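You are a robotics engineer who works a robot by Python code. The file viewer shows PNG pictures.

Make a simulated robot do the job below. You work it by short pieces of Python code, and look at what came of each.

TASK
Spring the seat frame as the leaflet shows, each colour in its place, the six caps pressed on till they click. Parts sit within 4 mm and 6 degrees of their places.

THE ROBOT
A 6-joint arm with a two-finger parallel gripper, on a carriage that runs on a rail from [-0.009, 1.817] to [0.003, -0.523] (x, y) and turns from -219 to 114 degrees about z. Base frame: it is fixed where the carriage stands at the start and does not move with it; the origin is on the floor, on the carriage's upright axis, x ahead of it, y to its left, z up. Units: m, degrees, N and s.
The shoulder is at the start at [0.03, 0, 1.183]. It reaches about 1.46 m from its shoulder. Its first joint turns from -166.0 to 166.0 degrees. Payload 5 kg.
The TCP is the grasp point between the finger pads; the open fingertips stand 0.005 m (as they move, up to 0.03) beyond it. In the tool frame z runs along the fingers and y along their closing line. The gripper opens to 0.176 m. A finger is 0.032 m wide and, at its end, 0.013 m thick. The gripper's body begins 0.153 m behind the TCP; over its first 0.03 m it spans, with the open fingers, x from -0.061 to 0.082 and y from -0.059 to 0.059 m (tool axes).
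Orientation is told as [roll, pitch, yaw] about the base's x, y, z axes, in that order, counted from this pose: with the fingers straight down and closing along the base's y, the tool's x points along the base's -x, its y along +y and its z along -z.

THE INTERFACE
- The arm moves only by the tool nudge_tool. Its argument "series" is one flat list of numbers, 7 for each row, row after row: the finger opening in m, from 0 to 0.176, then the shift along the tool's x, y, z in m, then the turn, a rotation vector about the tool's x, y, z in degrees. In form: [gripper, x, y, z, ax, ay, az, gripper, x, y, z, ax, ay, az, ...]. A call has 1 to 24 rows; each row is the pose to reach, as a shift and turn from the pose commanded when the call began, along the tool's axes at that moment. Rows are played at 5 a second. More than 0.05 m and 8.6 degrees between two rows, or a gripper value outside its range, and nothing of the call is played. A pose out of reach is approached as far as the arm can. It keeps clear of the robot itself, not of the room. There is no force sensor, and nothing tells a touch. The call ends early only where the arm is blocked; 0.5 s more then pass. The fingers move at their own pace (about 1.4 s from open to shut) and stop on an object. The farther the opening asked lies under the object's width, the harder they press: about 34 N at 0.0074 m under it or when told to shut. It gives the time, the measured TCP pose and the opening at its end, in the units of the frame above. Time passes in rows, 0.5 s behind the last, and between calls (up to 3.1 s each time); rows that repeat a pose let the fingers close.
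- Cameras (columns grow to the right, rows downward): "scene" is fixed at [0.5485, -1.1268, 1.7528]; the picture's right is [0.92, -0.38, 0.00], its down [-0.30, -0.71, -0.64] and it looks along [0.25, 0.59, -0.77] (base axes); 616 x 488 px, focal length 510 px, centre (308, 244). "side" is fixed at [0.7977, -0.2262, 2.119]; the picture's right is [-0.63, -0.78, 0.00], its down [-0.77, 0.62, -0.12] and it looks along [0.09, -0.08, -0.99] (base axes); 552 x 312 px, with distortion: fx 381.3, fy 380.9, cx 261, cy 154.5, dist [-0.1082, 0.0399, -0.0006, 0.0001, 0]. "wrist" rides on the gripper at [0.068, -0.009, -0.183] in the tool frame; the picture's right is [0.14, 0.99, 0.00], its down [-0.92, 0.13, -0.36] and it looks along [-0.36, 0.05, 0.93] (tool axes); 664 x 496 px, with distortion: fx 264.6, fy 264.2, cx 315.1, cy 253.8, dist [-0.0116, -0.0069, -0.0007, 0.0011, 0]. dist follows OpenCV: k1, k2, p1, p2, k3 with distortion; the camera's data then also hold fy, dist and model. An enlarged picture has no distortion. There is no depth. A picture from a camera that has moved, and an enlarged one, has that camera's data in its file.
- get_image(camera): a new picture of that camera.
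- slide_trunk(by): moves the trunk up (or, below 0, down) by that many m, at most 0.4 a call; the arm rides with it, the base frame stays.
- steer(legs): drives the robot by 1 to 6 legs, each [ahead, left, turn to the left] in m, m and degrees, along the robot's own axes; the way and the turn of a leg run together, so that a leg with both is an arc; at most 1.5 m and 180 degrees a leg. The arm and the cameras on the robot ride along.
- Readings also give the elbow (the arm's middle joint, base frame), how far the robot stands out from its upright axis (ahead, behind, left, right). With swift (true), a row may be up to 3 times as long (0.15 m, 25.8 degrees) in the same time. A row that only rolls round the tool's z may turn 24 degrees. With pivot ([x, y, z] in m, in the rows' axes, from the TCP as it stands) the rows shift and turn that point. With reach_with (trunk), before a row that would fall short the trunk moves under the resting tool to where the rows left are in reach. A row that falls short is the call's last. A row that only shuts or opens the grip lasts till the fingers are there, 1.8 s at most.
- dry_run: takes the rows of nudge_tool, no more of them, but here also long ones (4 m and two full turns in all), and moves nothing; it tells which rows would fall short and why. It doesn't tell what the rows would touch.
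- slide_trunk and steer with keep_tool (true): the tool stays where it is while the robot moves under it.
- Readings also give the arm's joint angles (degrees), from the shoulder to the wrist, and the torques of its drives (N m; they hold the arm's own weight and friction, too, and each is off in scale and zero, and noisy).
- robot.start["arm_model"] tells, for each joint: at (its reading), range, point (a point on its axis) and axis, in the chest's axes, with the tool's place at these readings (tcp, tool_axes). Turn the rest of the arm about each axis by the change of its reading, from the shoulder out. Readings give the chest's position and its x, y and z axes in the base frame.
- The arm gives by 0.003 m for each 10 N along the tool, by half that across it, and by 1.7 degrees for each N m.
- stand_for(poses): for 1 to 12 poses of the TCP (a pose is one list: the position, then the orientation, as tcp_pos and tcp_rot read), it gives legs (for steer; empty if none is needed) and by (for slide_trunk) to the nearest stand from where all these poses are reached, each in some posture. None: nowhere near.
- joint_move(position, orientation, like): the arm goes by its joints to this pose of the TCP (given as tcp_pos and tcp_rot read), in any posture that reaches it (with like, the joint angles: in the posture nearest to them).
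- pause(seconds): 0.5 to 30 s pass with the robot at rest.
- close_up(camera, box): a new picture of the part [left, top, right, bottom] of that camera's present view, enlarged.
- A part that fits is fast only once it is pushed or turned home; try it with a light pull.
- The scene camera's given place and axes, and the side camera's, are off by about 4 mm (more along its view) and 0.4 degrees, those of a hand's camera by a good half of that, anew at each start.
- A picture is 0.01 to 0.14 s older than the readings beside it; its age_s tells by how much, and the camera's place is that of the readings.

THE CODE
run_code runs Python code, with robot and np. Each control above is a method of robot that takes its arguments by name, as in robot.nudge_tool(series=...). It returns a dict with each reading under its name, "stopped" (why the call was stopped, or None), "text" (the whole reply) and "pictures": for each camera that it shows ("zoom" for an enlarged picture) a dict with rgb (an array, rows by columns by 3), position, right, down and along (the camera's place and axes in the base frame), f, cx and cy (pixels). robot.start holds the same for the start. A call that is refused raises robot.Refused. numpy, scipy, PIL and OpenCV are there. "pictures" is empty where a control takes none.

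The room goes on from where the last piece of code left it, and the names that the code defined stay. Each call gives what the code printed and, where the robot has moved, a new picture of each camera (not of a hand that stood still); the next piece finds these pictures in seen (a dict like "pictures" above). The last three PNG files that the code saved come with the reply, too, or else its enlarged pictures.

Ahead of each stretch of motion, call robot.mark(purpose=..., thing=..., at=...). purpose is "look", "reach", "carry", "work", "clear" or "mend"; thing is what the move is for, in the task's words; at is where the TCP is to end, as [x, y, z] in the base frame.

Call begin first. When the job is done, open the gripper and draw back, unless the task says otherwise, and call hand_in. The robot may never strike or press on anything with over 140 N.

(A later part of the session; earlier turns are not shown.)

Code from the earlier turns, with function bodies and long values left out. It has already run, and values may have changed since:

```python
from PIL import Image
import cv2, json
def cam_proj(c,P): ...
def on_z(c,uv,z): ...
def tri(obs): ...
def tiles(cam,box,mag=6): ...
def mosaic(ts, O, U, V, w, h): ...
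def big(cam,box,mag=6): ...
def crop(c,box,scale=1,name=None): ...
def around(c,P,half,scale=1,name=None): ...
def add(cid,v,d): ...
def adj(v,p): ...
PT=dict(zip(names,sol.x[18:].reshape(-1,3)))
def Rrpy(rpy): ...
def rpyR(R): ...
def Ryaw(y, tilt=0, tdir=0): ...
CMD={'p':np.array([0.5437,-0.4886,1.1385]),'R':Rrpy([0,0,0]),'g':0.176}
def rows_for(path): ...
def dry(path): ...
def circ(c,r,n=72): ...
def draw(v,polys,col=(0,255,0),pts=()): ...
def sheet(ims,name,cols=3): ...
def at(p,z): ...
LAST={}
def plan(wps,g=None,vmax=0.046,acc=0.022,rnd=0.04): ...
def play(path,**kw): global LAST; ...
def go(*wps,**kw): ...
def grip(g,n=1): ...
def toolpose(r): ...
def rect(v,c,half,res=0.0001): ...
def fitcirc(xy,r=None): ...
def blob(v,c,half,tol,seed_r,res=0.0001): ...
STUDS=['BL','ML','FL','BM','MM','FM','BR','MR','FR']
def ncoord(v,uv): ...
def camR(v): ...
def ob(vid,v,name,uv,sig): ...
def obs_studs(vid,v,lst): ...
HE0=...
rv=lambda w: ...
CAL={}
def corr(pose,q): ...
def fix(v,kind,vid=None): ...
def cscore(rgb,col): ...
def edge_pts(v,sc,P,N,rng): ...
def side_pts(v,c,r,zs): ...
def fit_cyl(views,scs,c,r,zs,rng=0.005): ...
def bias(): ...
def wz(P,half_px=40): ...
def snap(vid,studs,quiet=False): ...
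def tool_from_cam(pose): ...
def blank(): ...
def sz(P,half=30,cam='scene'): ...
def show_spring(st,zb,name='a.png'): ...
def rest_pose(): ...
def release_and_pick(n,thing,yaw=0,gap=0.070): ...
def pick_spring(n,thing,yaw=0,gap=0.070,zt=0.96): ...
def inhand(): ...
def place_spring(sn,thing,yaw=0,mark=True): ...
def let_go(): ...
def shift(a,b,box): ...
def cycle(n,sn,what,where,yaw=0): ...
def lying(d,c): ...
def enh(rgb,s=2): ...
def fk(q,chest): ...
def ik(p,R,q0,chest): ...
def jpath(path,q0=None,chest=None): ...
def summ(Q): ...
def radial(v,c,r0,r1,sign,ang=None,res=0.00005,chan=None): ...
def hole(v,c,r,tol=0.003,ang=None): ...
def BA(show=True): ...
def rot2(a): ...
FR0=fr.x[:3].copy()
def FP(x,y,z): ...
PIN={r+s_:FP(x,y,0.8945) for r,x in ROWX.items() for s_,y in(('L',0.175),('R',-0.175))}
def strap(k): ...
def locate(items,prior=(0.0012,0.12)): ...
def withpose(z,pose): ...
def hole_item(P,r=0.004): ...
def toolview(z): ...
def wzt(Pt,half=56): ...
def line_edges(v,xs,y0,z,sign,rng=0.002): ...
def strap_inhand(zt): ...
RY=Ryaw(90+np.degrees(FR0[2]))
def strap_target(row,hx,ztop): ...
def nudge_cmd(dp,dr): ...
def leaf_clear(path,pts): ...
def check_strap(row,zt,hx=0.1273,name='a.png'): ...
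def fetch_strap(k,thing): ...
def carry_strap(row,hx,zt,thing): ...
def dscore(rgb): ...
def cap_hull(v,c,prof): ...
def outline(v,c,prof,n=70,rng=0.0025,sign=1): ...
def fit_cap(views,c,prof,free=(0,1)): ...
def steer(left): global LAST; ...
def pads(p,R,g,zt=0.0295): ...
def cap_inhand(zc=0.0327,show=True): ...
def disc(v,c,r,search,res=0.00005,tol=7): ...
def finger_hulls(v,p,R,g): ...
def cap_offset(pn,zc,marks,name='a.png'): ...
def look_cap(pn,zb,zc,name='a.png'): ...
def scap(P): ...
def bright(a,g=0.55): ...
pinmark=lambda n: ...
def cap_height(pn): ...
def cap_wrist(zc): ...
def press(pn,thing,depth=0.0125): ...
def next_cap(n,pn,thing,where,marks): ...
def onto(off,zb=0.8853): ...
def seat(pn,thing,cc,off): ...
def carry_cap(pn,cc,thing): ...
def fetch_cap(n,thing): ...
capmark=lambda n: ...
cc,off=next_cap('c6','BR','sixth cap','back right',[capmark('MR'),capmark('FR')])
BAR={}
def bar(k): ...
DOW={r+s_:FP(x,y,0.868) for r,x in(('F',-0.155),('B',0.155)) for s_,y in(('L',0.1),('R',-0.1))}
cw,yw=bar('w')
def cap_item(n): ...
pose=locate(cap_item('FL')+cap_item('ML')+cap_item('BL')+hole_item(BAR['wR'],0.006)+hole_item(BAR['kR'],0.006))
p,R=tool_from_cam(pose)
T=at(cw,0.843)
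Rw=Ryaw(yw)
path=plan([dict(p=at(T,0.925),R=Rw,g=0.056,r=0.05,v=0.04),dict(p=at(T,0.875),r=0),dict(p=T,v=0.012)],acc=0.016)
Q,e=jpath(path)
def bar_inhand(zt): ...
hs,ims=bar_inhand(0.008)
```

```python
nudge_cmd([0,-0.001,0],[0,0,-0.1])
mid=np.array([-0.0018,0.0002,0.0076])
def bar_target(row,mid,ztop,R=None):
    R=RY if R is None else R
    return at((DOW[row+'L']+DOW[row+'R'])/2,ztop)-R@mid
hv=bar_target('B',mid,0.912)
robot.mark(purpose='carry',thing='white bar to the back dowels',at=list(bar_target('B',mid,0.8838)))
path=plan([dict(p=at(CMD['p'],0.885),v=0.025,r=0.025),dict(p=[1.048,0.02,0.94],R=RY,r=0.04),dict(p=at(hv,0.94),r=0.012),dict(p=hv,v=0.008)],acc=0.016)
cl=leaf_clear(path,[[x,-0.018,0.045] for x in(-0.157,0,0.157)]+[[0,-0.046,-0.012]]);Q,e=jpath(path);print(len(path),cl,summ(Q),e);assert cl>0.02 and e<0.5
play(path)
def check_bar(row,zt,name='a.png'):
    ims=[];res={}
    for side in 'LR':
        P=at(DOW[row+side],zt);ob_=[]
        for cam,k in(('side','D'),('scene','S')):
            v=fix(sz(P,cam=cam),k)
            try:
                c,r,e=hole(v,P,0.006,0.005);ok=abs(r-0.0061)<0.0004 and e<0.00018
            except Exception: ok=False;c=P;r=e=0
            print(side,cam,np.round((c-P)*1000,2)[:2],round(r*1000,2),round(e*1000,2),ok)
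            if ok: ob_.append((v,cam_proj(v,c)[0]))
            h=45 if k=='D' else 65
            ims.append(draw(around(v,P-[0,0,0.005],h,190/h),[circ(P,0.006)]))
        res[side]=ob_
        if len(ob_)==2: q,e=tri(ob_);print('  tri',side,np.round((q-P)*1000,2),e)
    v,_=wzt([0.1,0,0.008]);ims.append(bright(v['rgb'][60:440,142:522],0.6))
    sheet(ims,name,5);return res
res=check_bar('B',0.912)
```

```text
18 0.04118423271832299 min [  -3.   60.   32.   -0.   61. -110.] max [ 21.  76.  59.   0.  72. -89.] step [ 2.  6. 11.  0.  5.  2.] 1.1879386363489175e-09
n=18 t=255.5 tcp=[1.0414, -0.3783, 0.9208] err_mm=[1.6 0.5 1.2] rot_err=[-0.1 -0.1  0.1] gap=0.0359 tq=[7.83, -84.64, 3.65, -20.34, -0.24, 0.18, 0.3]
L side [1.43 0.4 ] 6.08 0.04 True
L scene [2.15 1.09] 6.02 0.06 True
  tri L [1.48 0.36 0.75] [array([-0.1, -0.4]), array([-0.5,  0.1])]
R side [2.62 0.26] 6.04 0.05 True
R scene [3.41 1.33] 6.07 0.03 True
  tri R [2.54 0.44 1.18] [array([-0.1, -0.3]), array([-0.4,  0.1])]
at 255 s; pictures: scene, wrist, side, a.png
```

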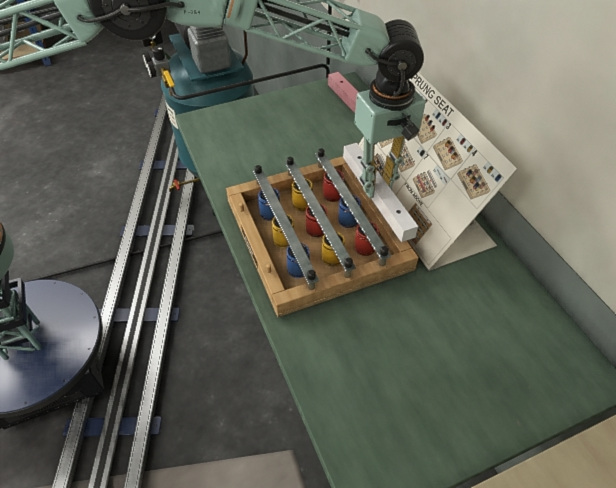

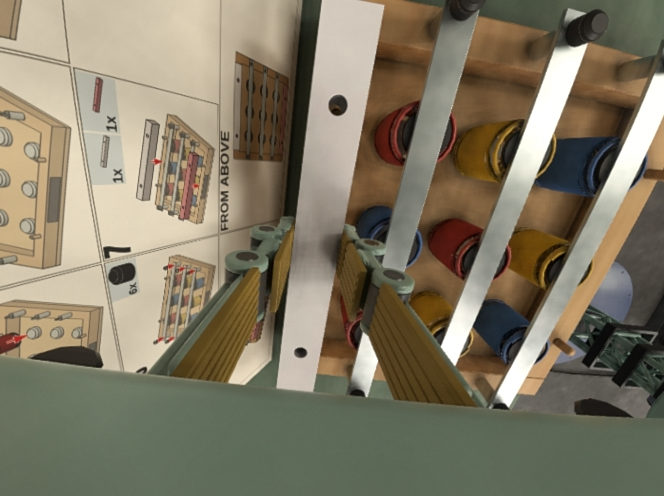

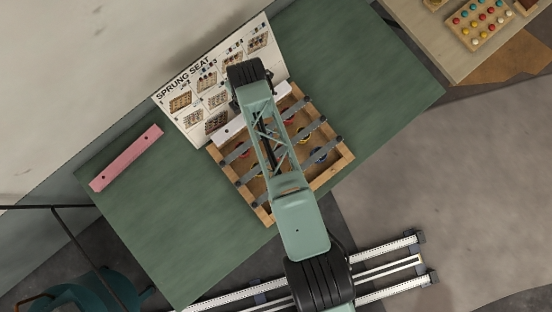

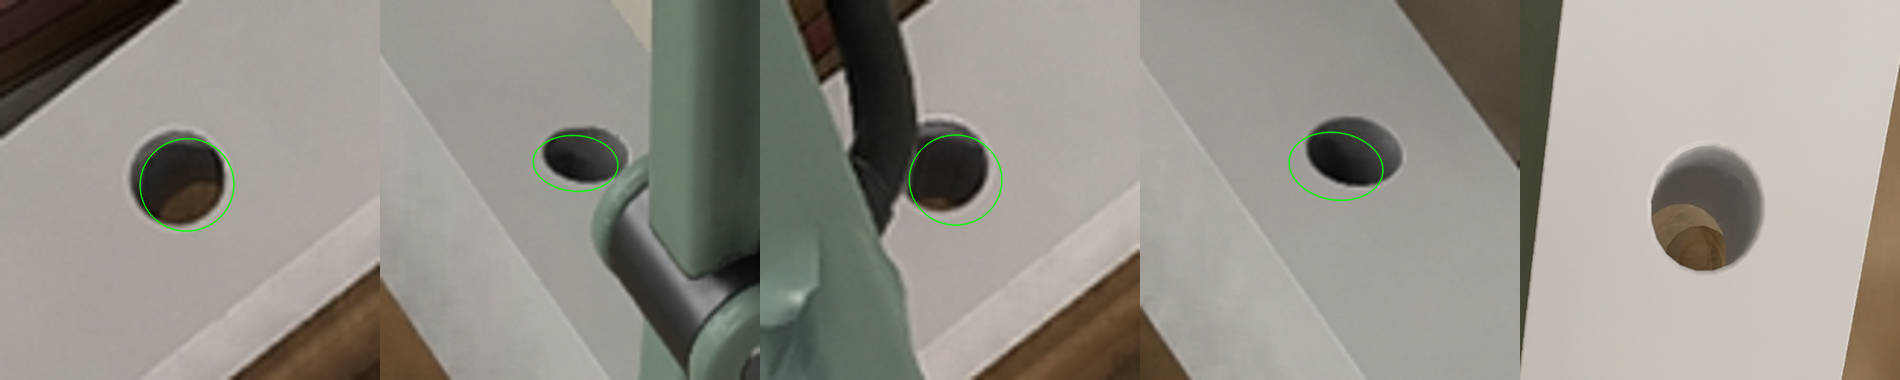

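```python
q=CMD['p']-[0.0022,0.0003,0];Rn=rv([0,0,np.radians(-0.3)])@CMD['R']
go(dict(p=q-[0,0,0.004],R=Rn,v=0.003,r=0.0005),dict(p=q-[0,0,0.012],v=0.004,r=0),dict(p=q-[0,0,0.0295],v=0.007))
res=check_bar('B',0.8838)
```

```text
n=7 t=257.3 tcp=[1.0382, -0.379, 0.8927] err_mm=[0.6 0.1 2.6] rot_err=[-0.2  0.2 -0. ] gap=0.0359 tq=[8.77, -82.35, 3.64, -20.1, 0.31, 0.15, 0.11]
L side [-0.88  0.15] 6.1 0.05 True
L scene [-0.02  1.59] 6.05 0.05 True
  tri L [-1.03  0.16  1.49] [array([-0.1, -0.3]), array([-0.4,  0.1])]
R side [-1.17 -0.03] 6.04 0.07 True
R scene [-0.47  1.2 ] 6.05 0.04 True
  tri R [-1.34  0.21  1.34] [array([-0.1, -0.2]), array([-0.3,  0.1])]
at 257 s; pictures: scene, wrist, side, a.png
```

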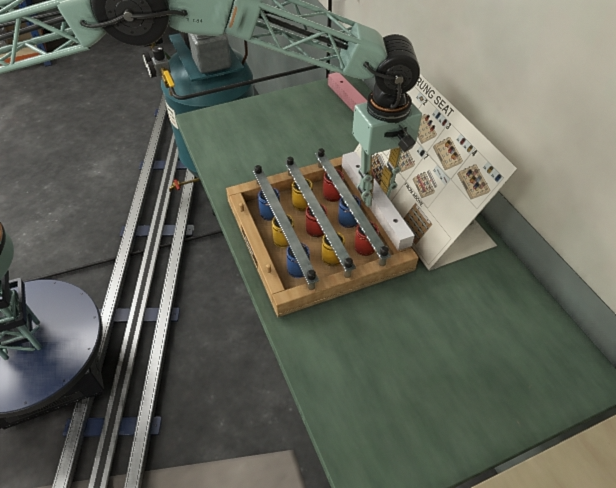

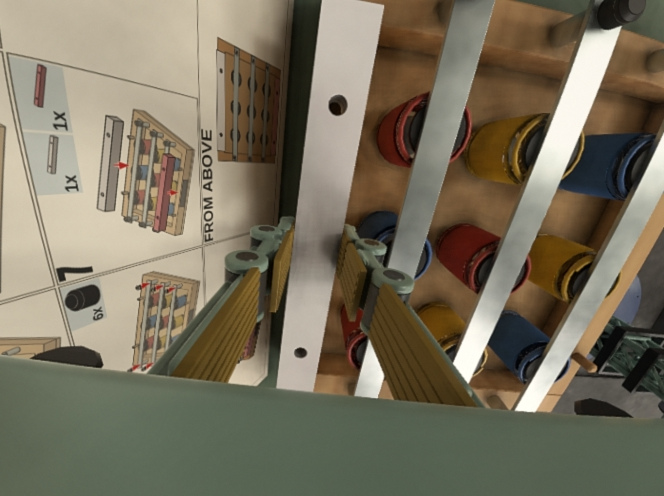

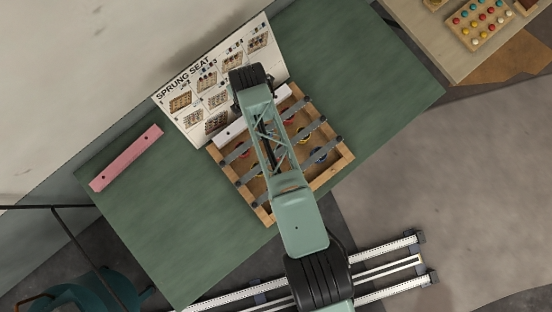

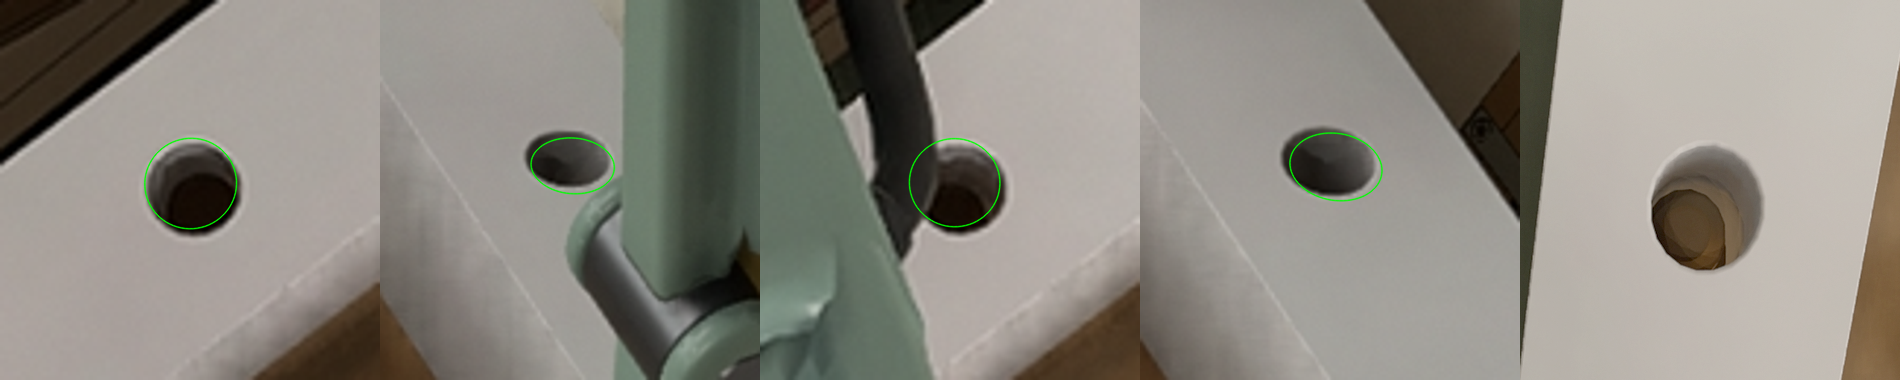

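```python
ck,yk=bar('k')
Rk=Ryaw(yk,12,yk-90);Tk=at(ck,0.8165)-0.025*Rk[:,2]
robot.mark(purpose='clear',thing='white bar',at=list(at(CMD['p'],0.95)));grip(0.047)
nudge_cmd([0.0006,0,0.0005],[0,0,0])
path=plan([dict(p=at(CMD['p'],0.95),r=0.02),dict(p=[1.07,-0.07,0.95],R=Ryaw(92,7,2),g=0.062,r=0.07),dict(p=Tk-0.075*Rk[:,2],R=Rk,r=0.025,v=0.035),dict(p=Tk-0.035*Rk[:,2],r=0,v=0.025),dict(p=Tk,v=0.011)],acc=0.018)
cl=leaf_clear(path,[[x,-0.044,0.03] for x in(-0.016,0.016)]+[[0.02,-0.06,-0.012],[0.087,-0.06,-0.153]]);Q,e=jpath(path);print(len(path),cl,summ(Q),e);assert cl>0.015 and e<0.5 and Q[:,3].min()>22
robot.mark(purpose='reach',thing='pink bar',at=list(Tk))
play(path+[(Tk,Rk,0.028)]);print(LAST['joint angles'])
zc=robot.close_up(camera='wrist',box=[200,60,440,400])['pictures']['zoom']
sheet([zc['rgb'],sz(at(ck,0.84))['rgb']],'a.png',2)
```

```text
n=1 t=257.8 tcp=[1.0372, -0.3793, 0.8901] err_mm=[-0.4 -0.2 -0. ] rot_err=[-0.19  0.3  -0.  ] gap=0.0469 tq=[8.14, -85.21, 3.3, -19.2, -0.23, 0.31, 0.34]
20 0.02563885557926902 min [  -2.   59.   31.   -0.   53. -110.] max [ 21.  78.  61.   1.  70. -93.] step [2. 3. 6. 0. 4. 2.] 1.0316192344816955e-09
n=21 t=262.9 tcp=[1.2007, 0.052, 0.8409] err_mm=[-0.5  1.  -0.1] rot_err=[-0.02  0.2   0.17] gap=0.0407 tq=[8.04, -86.26, 3.44, -19.9, 0.06, -0.24, 0.24]
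[-3.1, 77.8, 0.0, 31.2, 0.5, 59.2, -92.6]
at 263 s; pictures: scene, wrist, side, a.png
```

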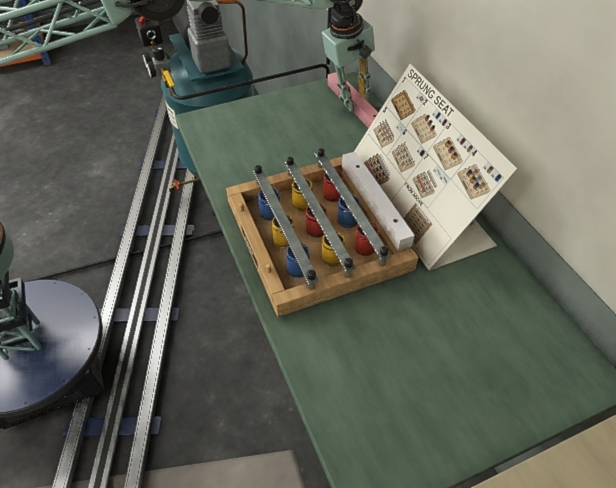

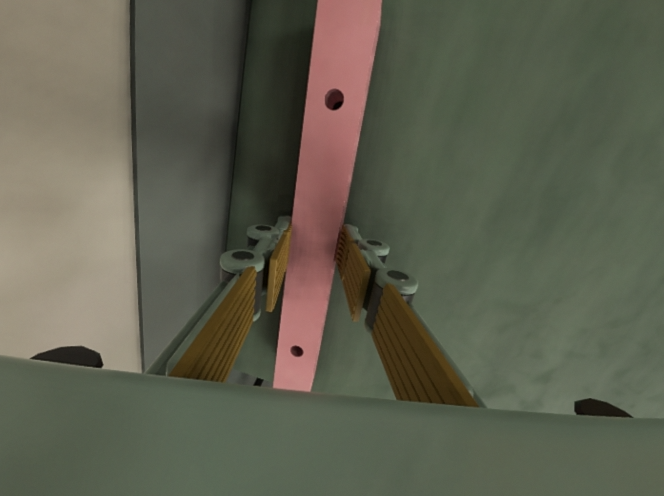

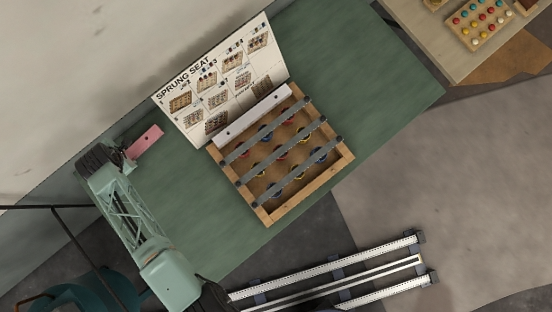

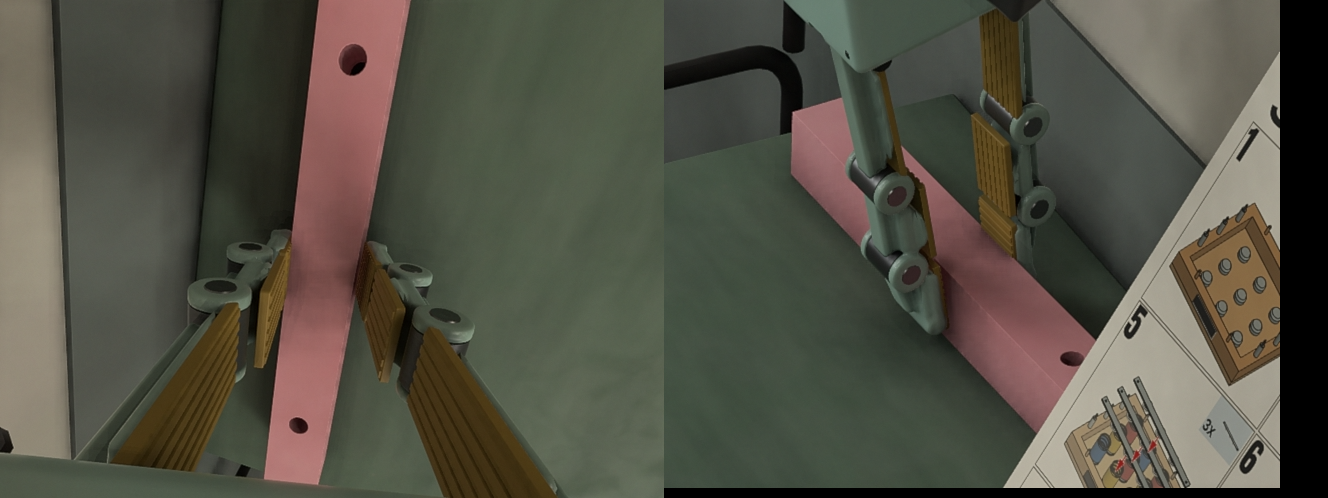

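```python
robot.mark(purpose='carry',thing='pink bar to the front dowels',at=list(bar_target('F',np.array([0,0,0.006]),0.885)))
go(dict(p=CMD['p']+[-0.02,0,0.025],v=0.012))
zc=robot.close_up(camera='wrist',box=[200,60,440,400])['pictures']['zoom']
sheet([zc['rgb'],sz(at(ck,0.86)-[0.02,0,0])['rgb']],'a.png',2)
```

```text
n=4 t=264.2 tcp=[1.182, 0.0516, 0.8651] err_mm=[ 0.8  0.6 -0.9] rot_err=[-0.02  0.2   0.17] gap=0.0407 tq=[7.5, -88.91, 3.32, -20.46, -0.22, -0.94, 0.28]
at 264 s; pictures: scene, wrist, side, a.png
```

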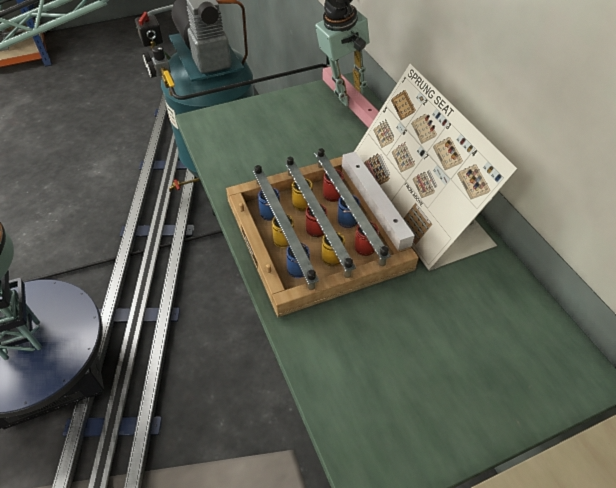

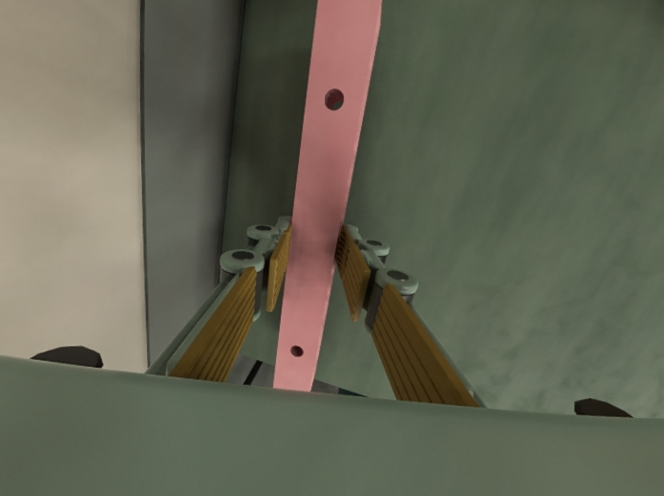

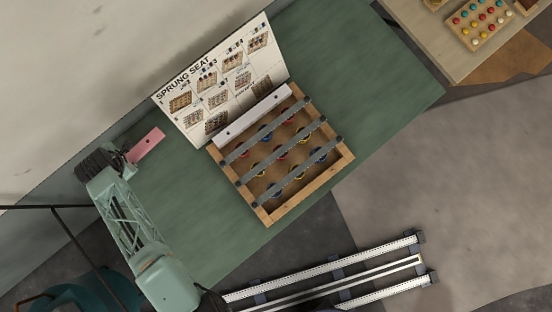

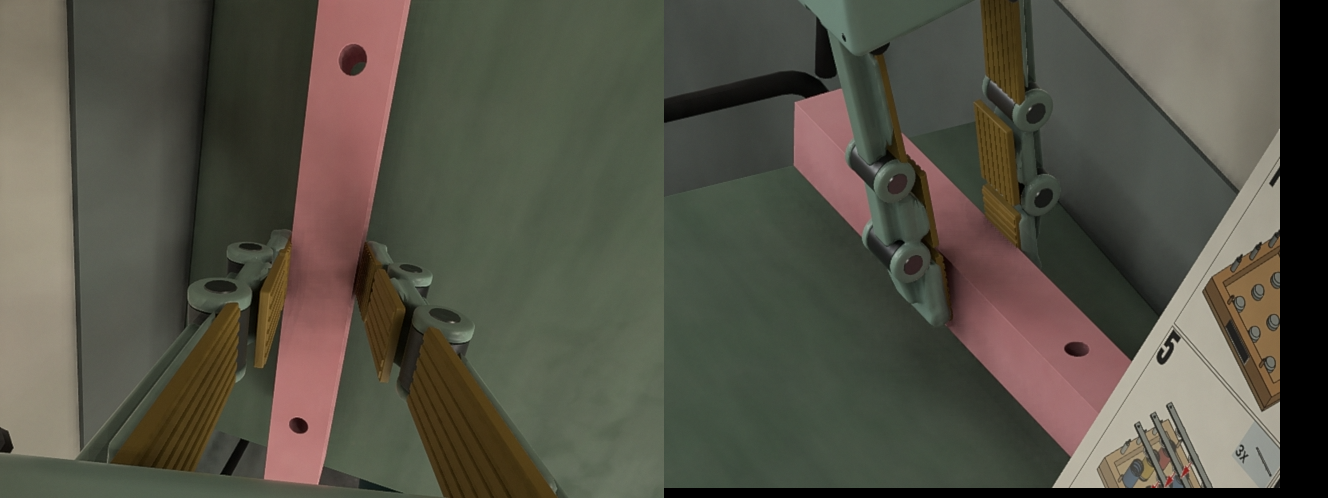

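```python
Rlev=Ryaw(yk)
def lev_holes():
    hp,hR=corr(HE0,CAL['he']);M=Rlev.T@Rk;out=[]
    for x in(0.1,-0.1):
        Pl=np.array([x,-0.005,0.006]);v,z=wzt(M.T@Pl);v=withpose(z,(M@hp,M@hR))
        c,r,e=hole(v,Pl,0.006,0.006);out.append(c);print('hole',c,round(r*1000,2),round(e*1000,2))
    return out
hs=lev_holes();print(np.linalg.norm(hs[0]-hs[1]),Rlev.T@(ck-Tk))
mid=(hs[0]+hs[1])/2;dy=np.degrees(np.arctan2(*(hs[0]-hs[1])[1::-1]));print(mid,dy)
yF=90+np.degrees(FR0[2])+dy
RF=Ryaw(yF,12,yF-90);hv=bar_target('F',mid,0.913,Ryaw(yF))
path=plan([dict(p=[1.04,0.04,0.965],r=0.06,v=0.035),dict(p=at(hv,0.965),R=RF,r=0.02),dict(p=hv,v=0.01)],acc=0.016)
cl=leaf_clear(path,[[x,-0.024,z_] for x in(-0.157,0.157) for z_ in(0,0.045)]);Q,e=jpath(path);print(len(path),cl,summ(Q),e);assert cl>0.02 and e<0.5
play(path)
res=check_bar('F',0.913)
hs2=lev_holes()
```

```text
hole [ 0.1007 -0.0042  0.006 ] 6.11 0.05
hole [-0.1001 -0.0044  0.006 ] 6.17 0.06
0.20080901099193876 [-0.     -0.0052  0.006 ]
[ 0.0003 -0.0043  0.006 ] 0.06808677494989257
23 0.04876763534839455 min [  -2.   39.   44.    1.   19. -137.] max [ 31.  71. 110.  19.  53. -93.] step [3. 4. 8. 2. 3. 4.] 7.217559883088143e-10
n=23 t=269.2 tcp=[0.7249, -0.3715, 0.9201] err_mm=[-0.5  0.8  1.1] rot_err=[-0.1   0.1   0.13] gap=0.0407 tq=[8.1, -59.11, 4.03, -12.77, -0.23, -0.49, 0.39]
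L side [-0.33 -0.28] 6.07 0.03 True
L scene [0.64 2.2 ] 6.06 0.04 True
  tri L [-0.04 -0.22  2.42] [array([-0.1, -0.3]), array([-0.4,  0. ])]
R side [ 0.18 -0.57] 6.11 0.04 True
R scene [1.35 1.56] 6.06 0.03 True
  tri R [ 0.58 -0.17  2.31] [array([-0.2, -0.5]), array([-0.8,  0.1])]
hole [ 0.1007 -0.0042  0.006 ] 6.11 0.05
hole [-0.1    -0.0044  0.006 ] 6.14 0.06
at 269 s; pictures: scene, wrist, side, a.png
```

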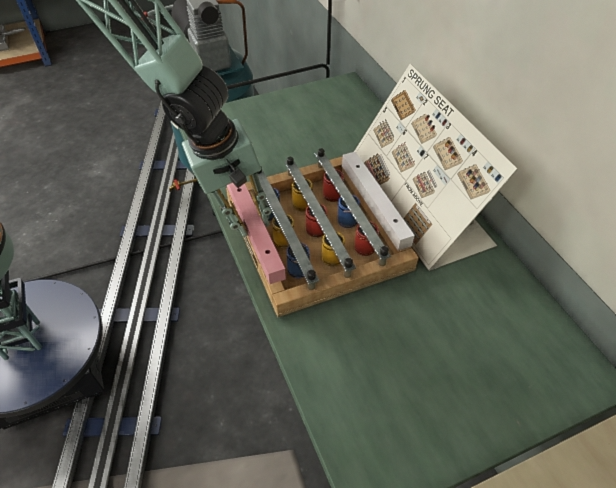

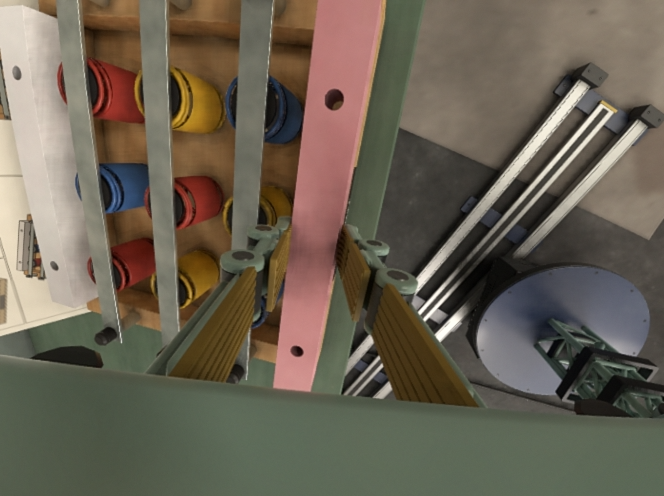

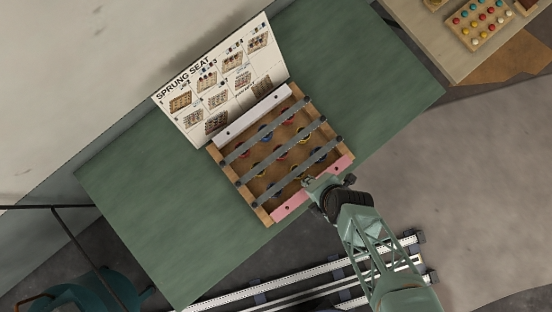

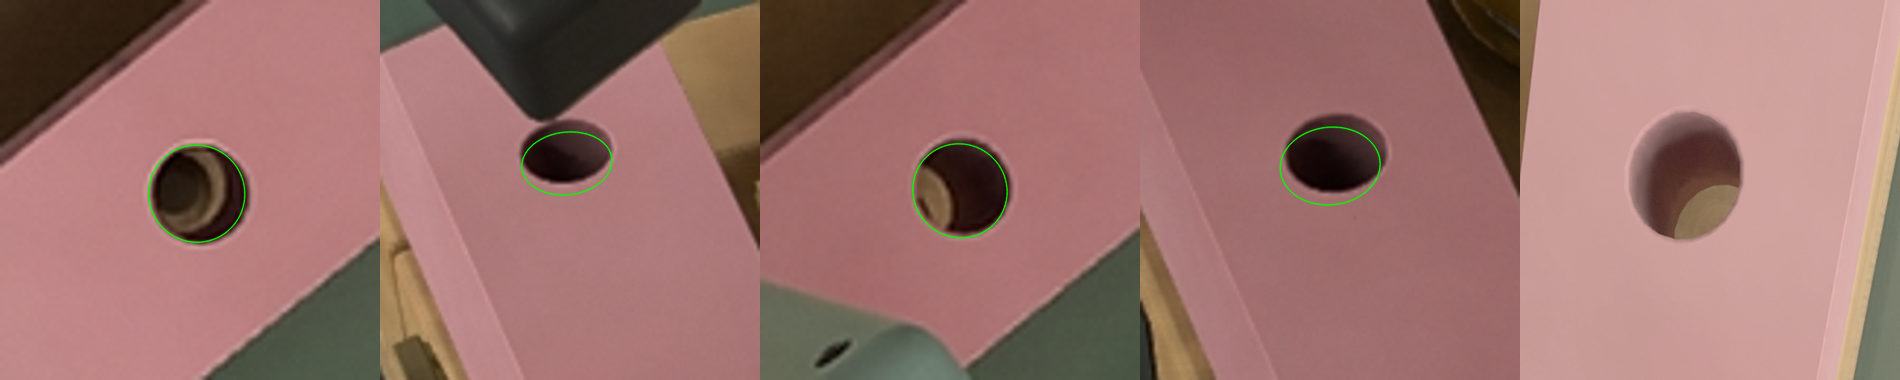

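```python
q=CMD['p']+[-0.0004,0.0002,0]
go(dict(p=q-[0,0,0.006],v=0.005,r=0.0005),dict(p=q-[0,0,0.014],v=0.005,r=0),dict(p=q-[0,0,0.0315],v=0.007))
res=check_bar('F',0.8852)
```

```text
n=6 t=270.7 tcp=[0.7259, -0.3715, 0.8899] err_mm=[0.9 0.6 2.4] rot_err=[0.   0.2  0.13] gap=0.0407 tq=[8.27, -56.15, 3.8, -10.35, -0.42, -0.29, 0.35]
L side [-0.59 -0.74] 6.03 0.03 True
L scene [-0.35 -0.84] 6.02 0.07 True
  tri L [-0.46 -0.77 -0.03] [array([-0.1, -0.2]), array([-0.3,  0. ])]
R side [-0.52 -0.71] 6.08 0.03 True
R scene [-0.01 -0.83] 6.06 0.04 True
  tri R [-0.27 -0.77  0.02] [array([-0.2, -0.4]), array([-0.7,  0.1])]
at 271 s; pictures: scene, wrist, side, a.png
```

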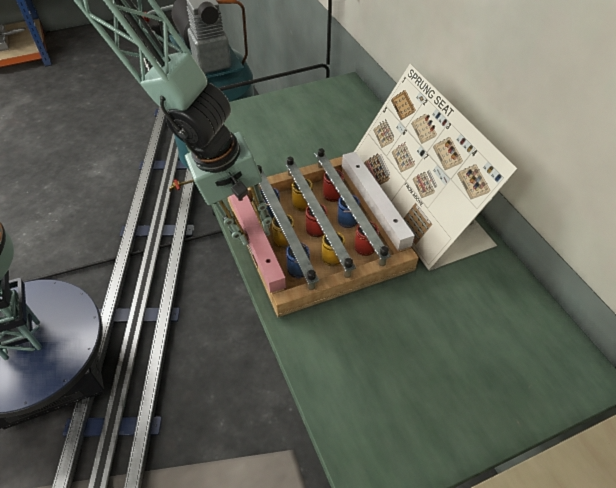

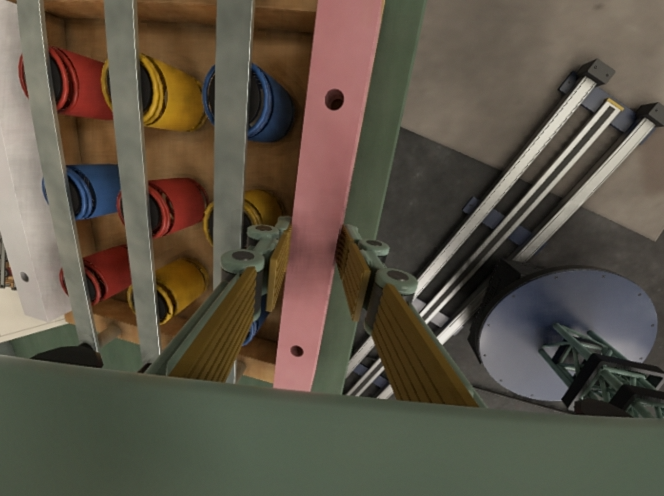

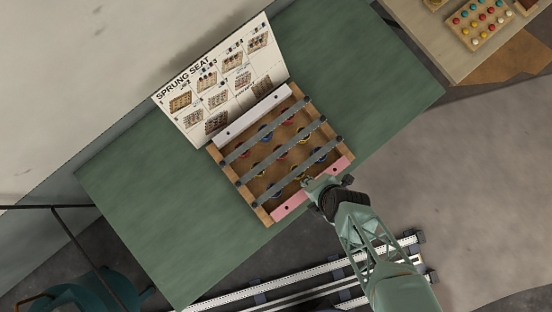

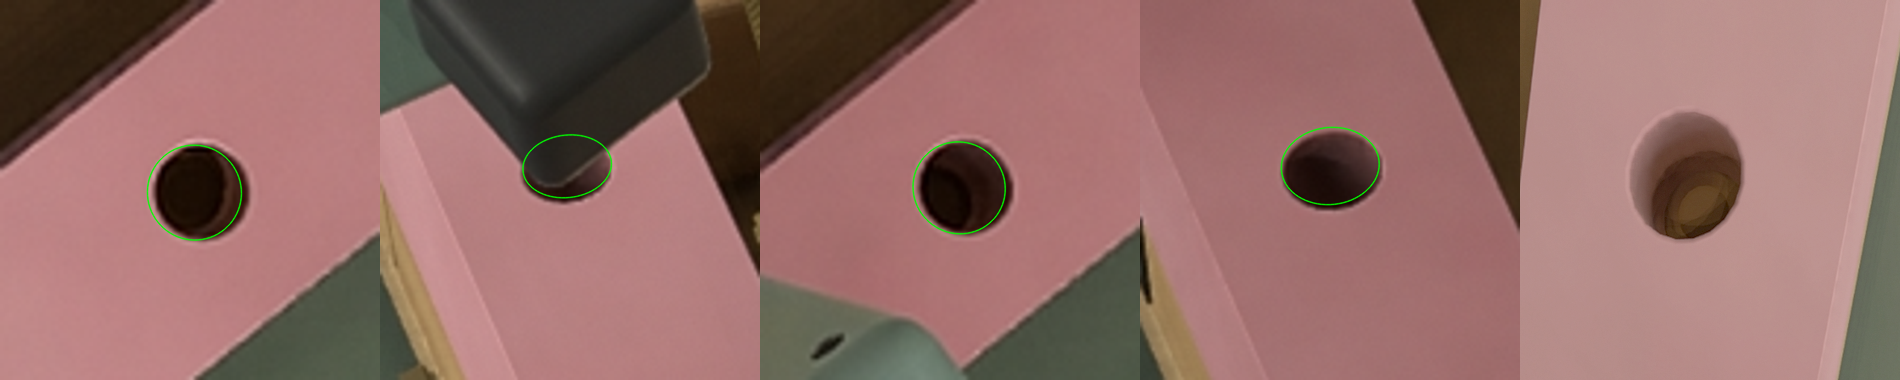

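```python
end=np.array([0.58,-0.33,1.08])
robot.mark(purpose='clear',thing='pink bar',at=list(end));grip(0.05)
path=plan([dict(p=CMD['p']-0.06*CMD['R'][:,2],v=0.025,r=0.012),dict(p=end,R=RY,g=0.10)])
Q,e=jpath(path);print(len(path),summ(Q),e)
play(path)
d=fix(big('side',[200,75,362,232],6),'D');s_=fix(big('scene',[215,140,430,325],5),'S')
Image.fromarray(draw(around(d,FP(0,0,0.87),(430,430),1.1),[circ(at(PT[n],0.8775),0.025) for n in STUDS]+[circ(at(PIN[n],0.9022),0.006) for n in PIN]+[circ(at(DOW[n],0.8852),0.006) for n in DOW])).save('a.png')
Image.fromarray(s_['rgb']).save('b.png')
res=check_bar('B',0.8852,'c.png');res=check_bar('F',0.8852,'c.png')
sheet([cv2.resize(cap_height(n),(300,300)) for n in PIN],'c.png',6)
```

```text
n=1 t=271.5 tcp=[0.7254, -0.3743, 0.8886] err_mm=[ 0.4 -2.2  1.1] rot_err=[0.   0.2  0.13] gap=0.0498 tq=[7.56, -62.58, 3.82, -11.51, -0.01, -0.35, 0.2]
9 min [  31.   25.  110.   -0.   17. -140.] max [  32.   43.  116.   21.   39. -121.] step [0. 3. 1. 5. 4. 5.] 3.7087000137603354e-10
n=9 t=273.8 tcp=[0.5801, -0.3272, 1.0794] err_mm=[ 0.1  2.8 -0.6] rot_err=[-0.2 -0.2  0.2] gap=0.0995 tq=[7.8, -48.28, 3.75, -14.5, -0.27, -0.14, 0.19]
L side [-1.05  0.17] 6.07 0.03 True
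L scene [-0.8  -0.11] 6.03 0.05 True
  tri L [-0.86  0.1  -0.19] [array([-0.1, -0.3]), array([-0.4,  0.1])]
R side [-1.39  0.27] 6.09 0.04 True
R scene [-1.22  0.05] 6.06 0.04 True
  tri R [-1.25  0.19 -0.16] [array([-0.1, -0.2]), array([-0.3,  0.1])]
L side [-0.26 -0.75] 6.05 0.05 True
L scene [-0.09 -1.06] 6.06 0.04 True
  tri L [-0.16 -0.79 -0.24] [array([-0.1, -0.2]), array([-0.3,  0. ])]
R side [-0.13 -0.67] 6.07 0.03 True
R scene [ 0.33 -0.98] 6.06 0.04 True
  tri R [ 0.11 -0.78 -0.17] [array([-0.2, -0.4]), array([-0.7,  0.1])]
at 274 s; pictures: scene, wrist, side, a.png, b.png, c.png
```

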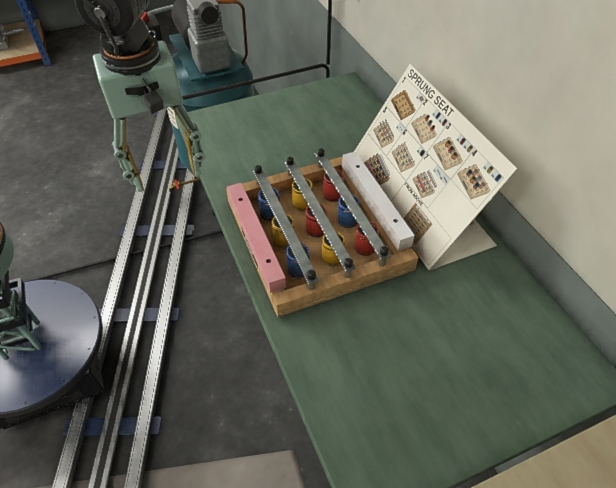

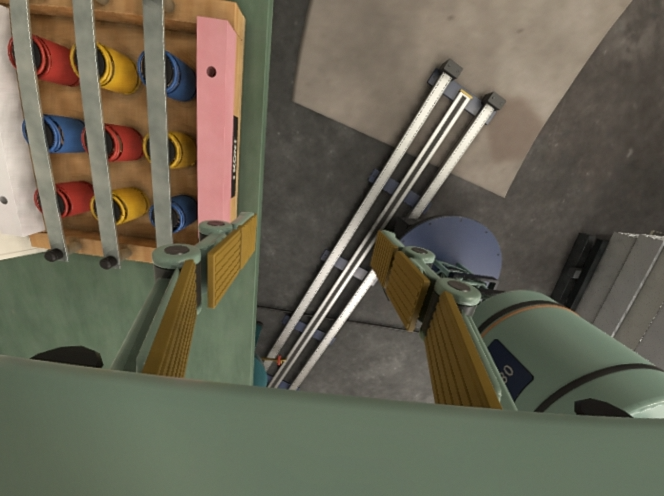

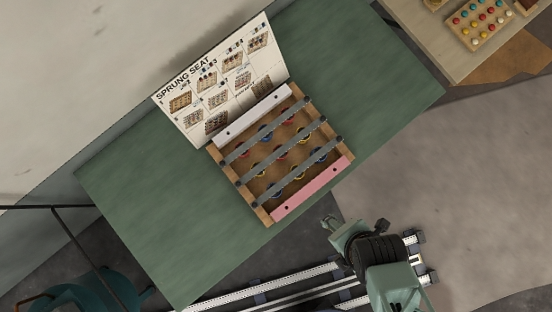

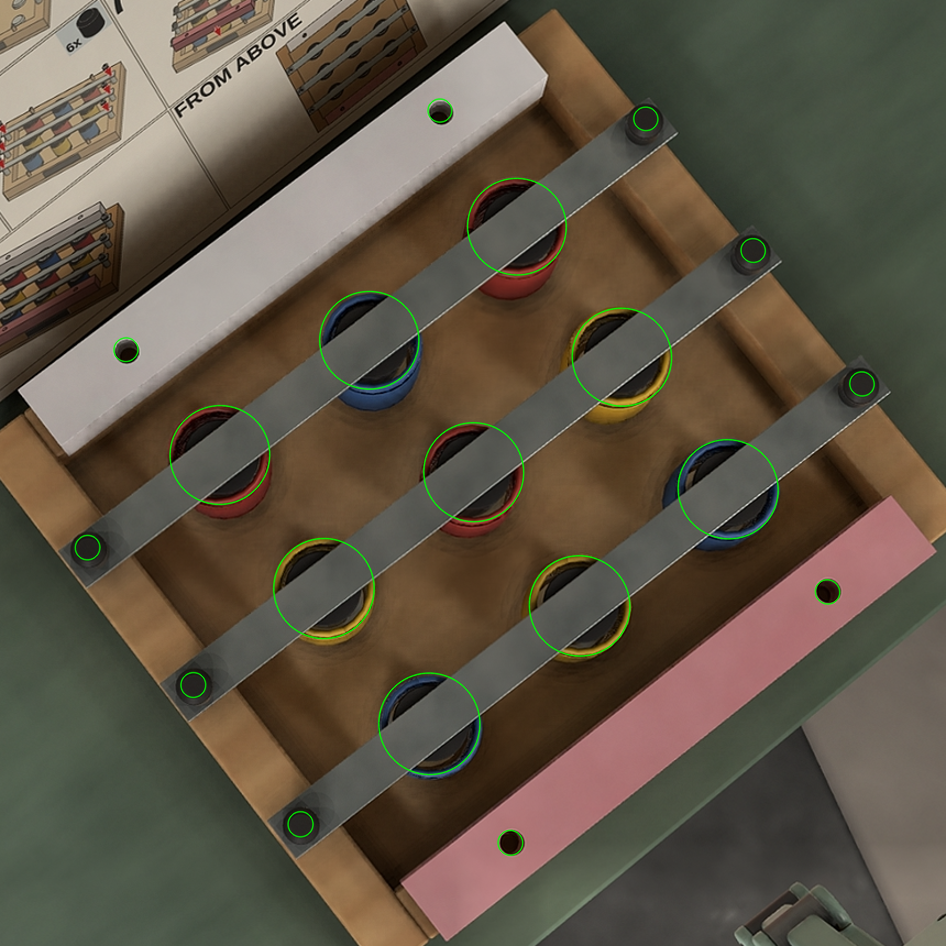

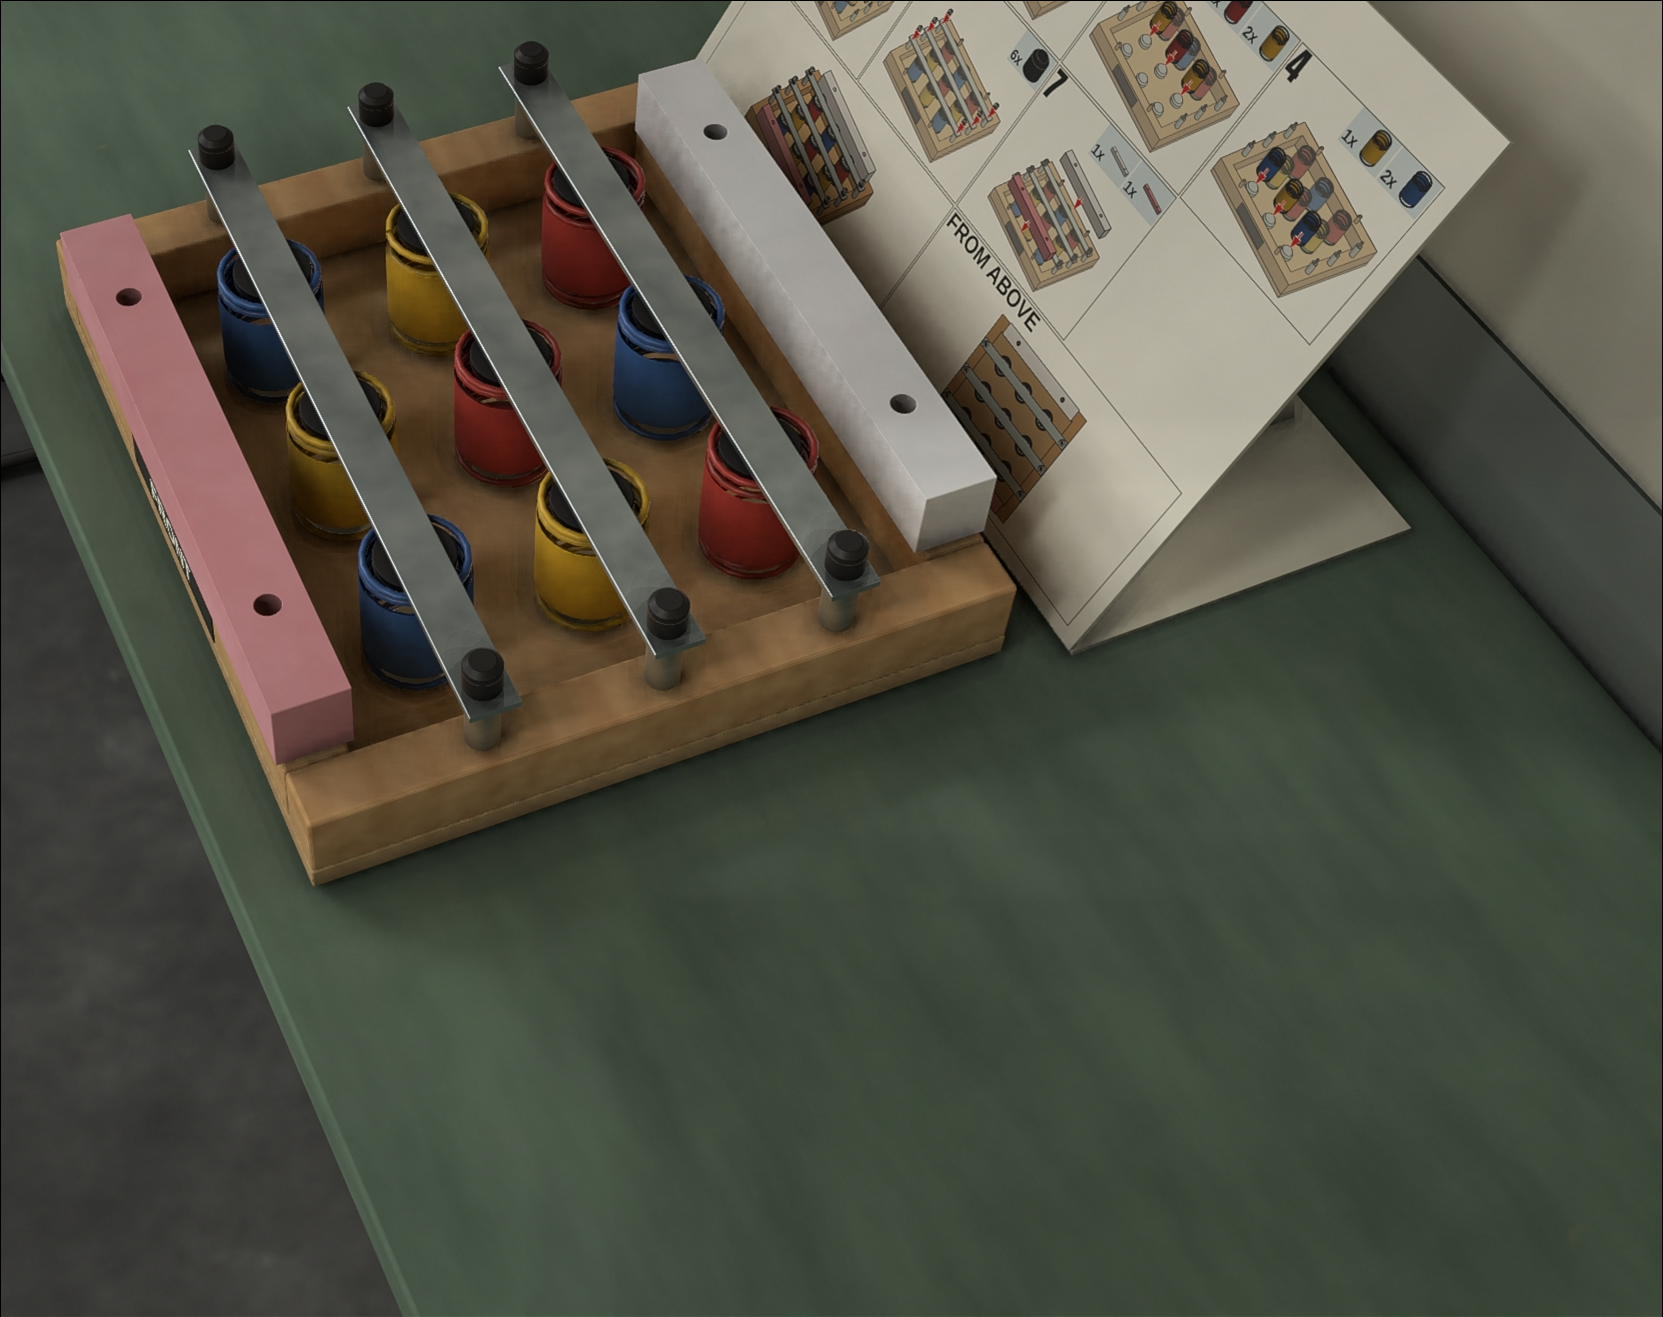

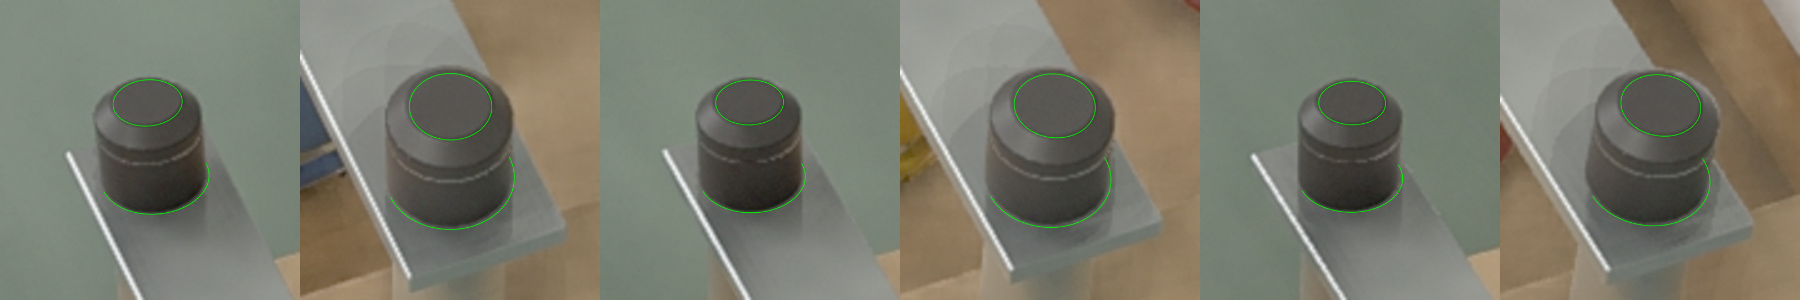

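Request:
hand_in()

```text
Handed in.
```

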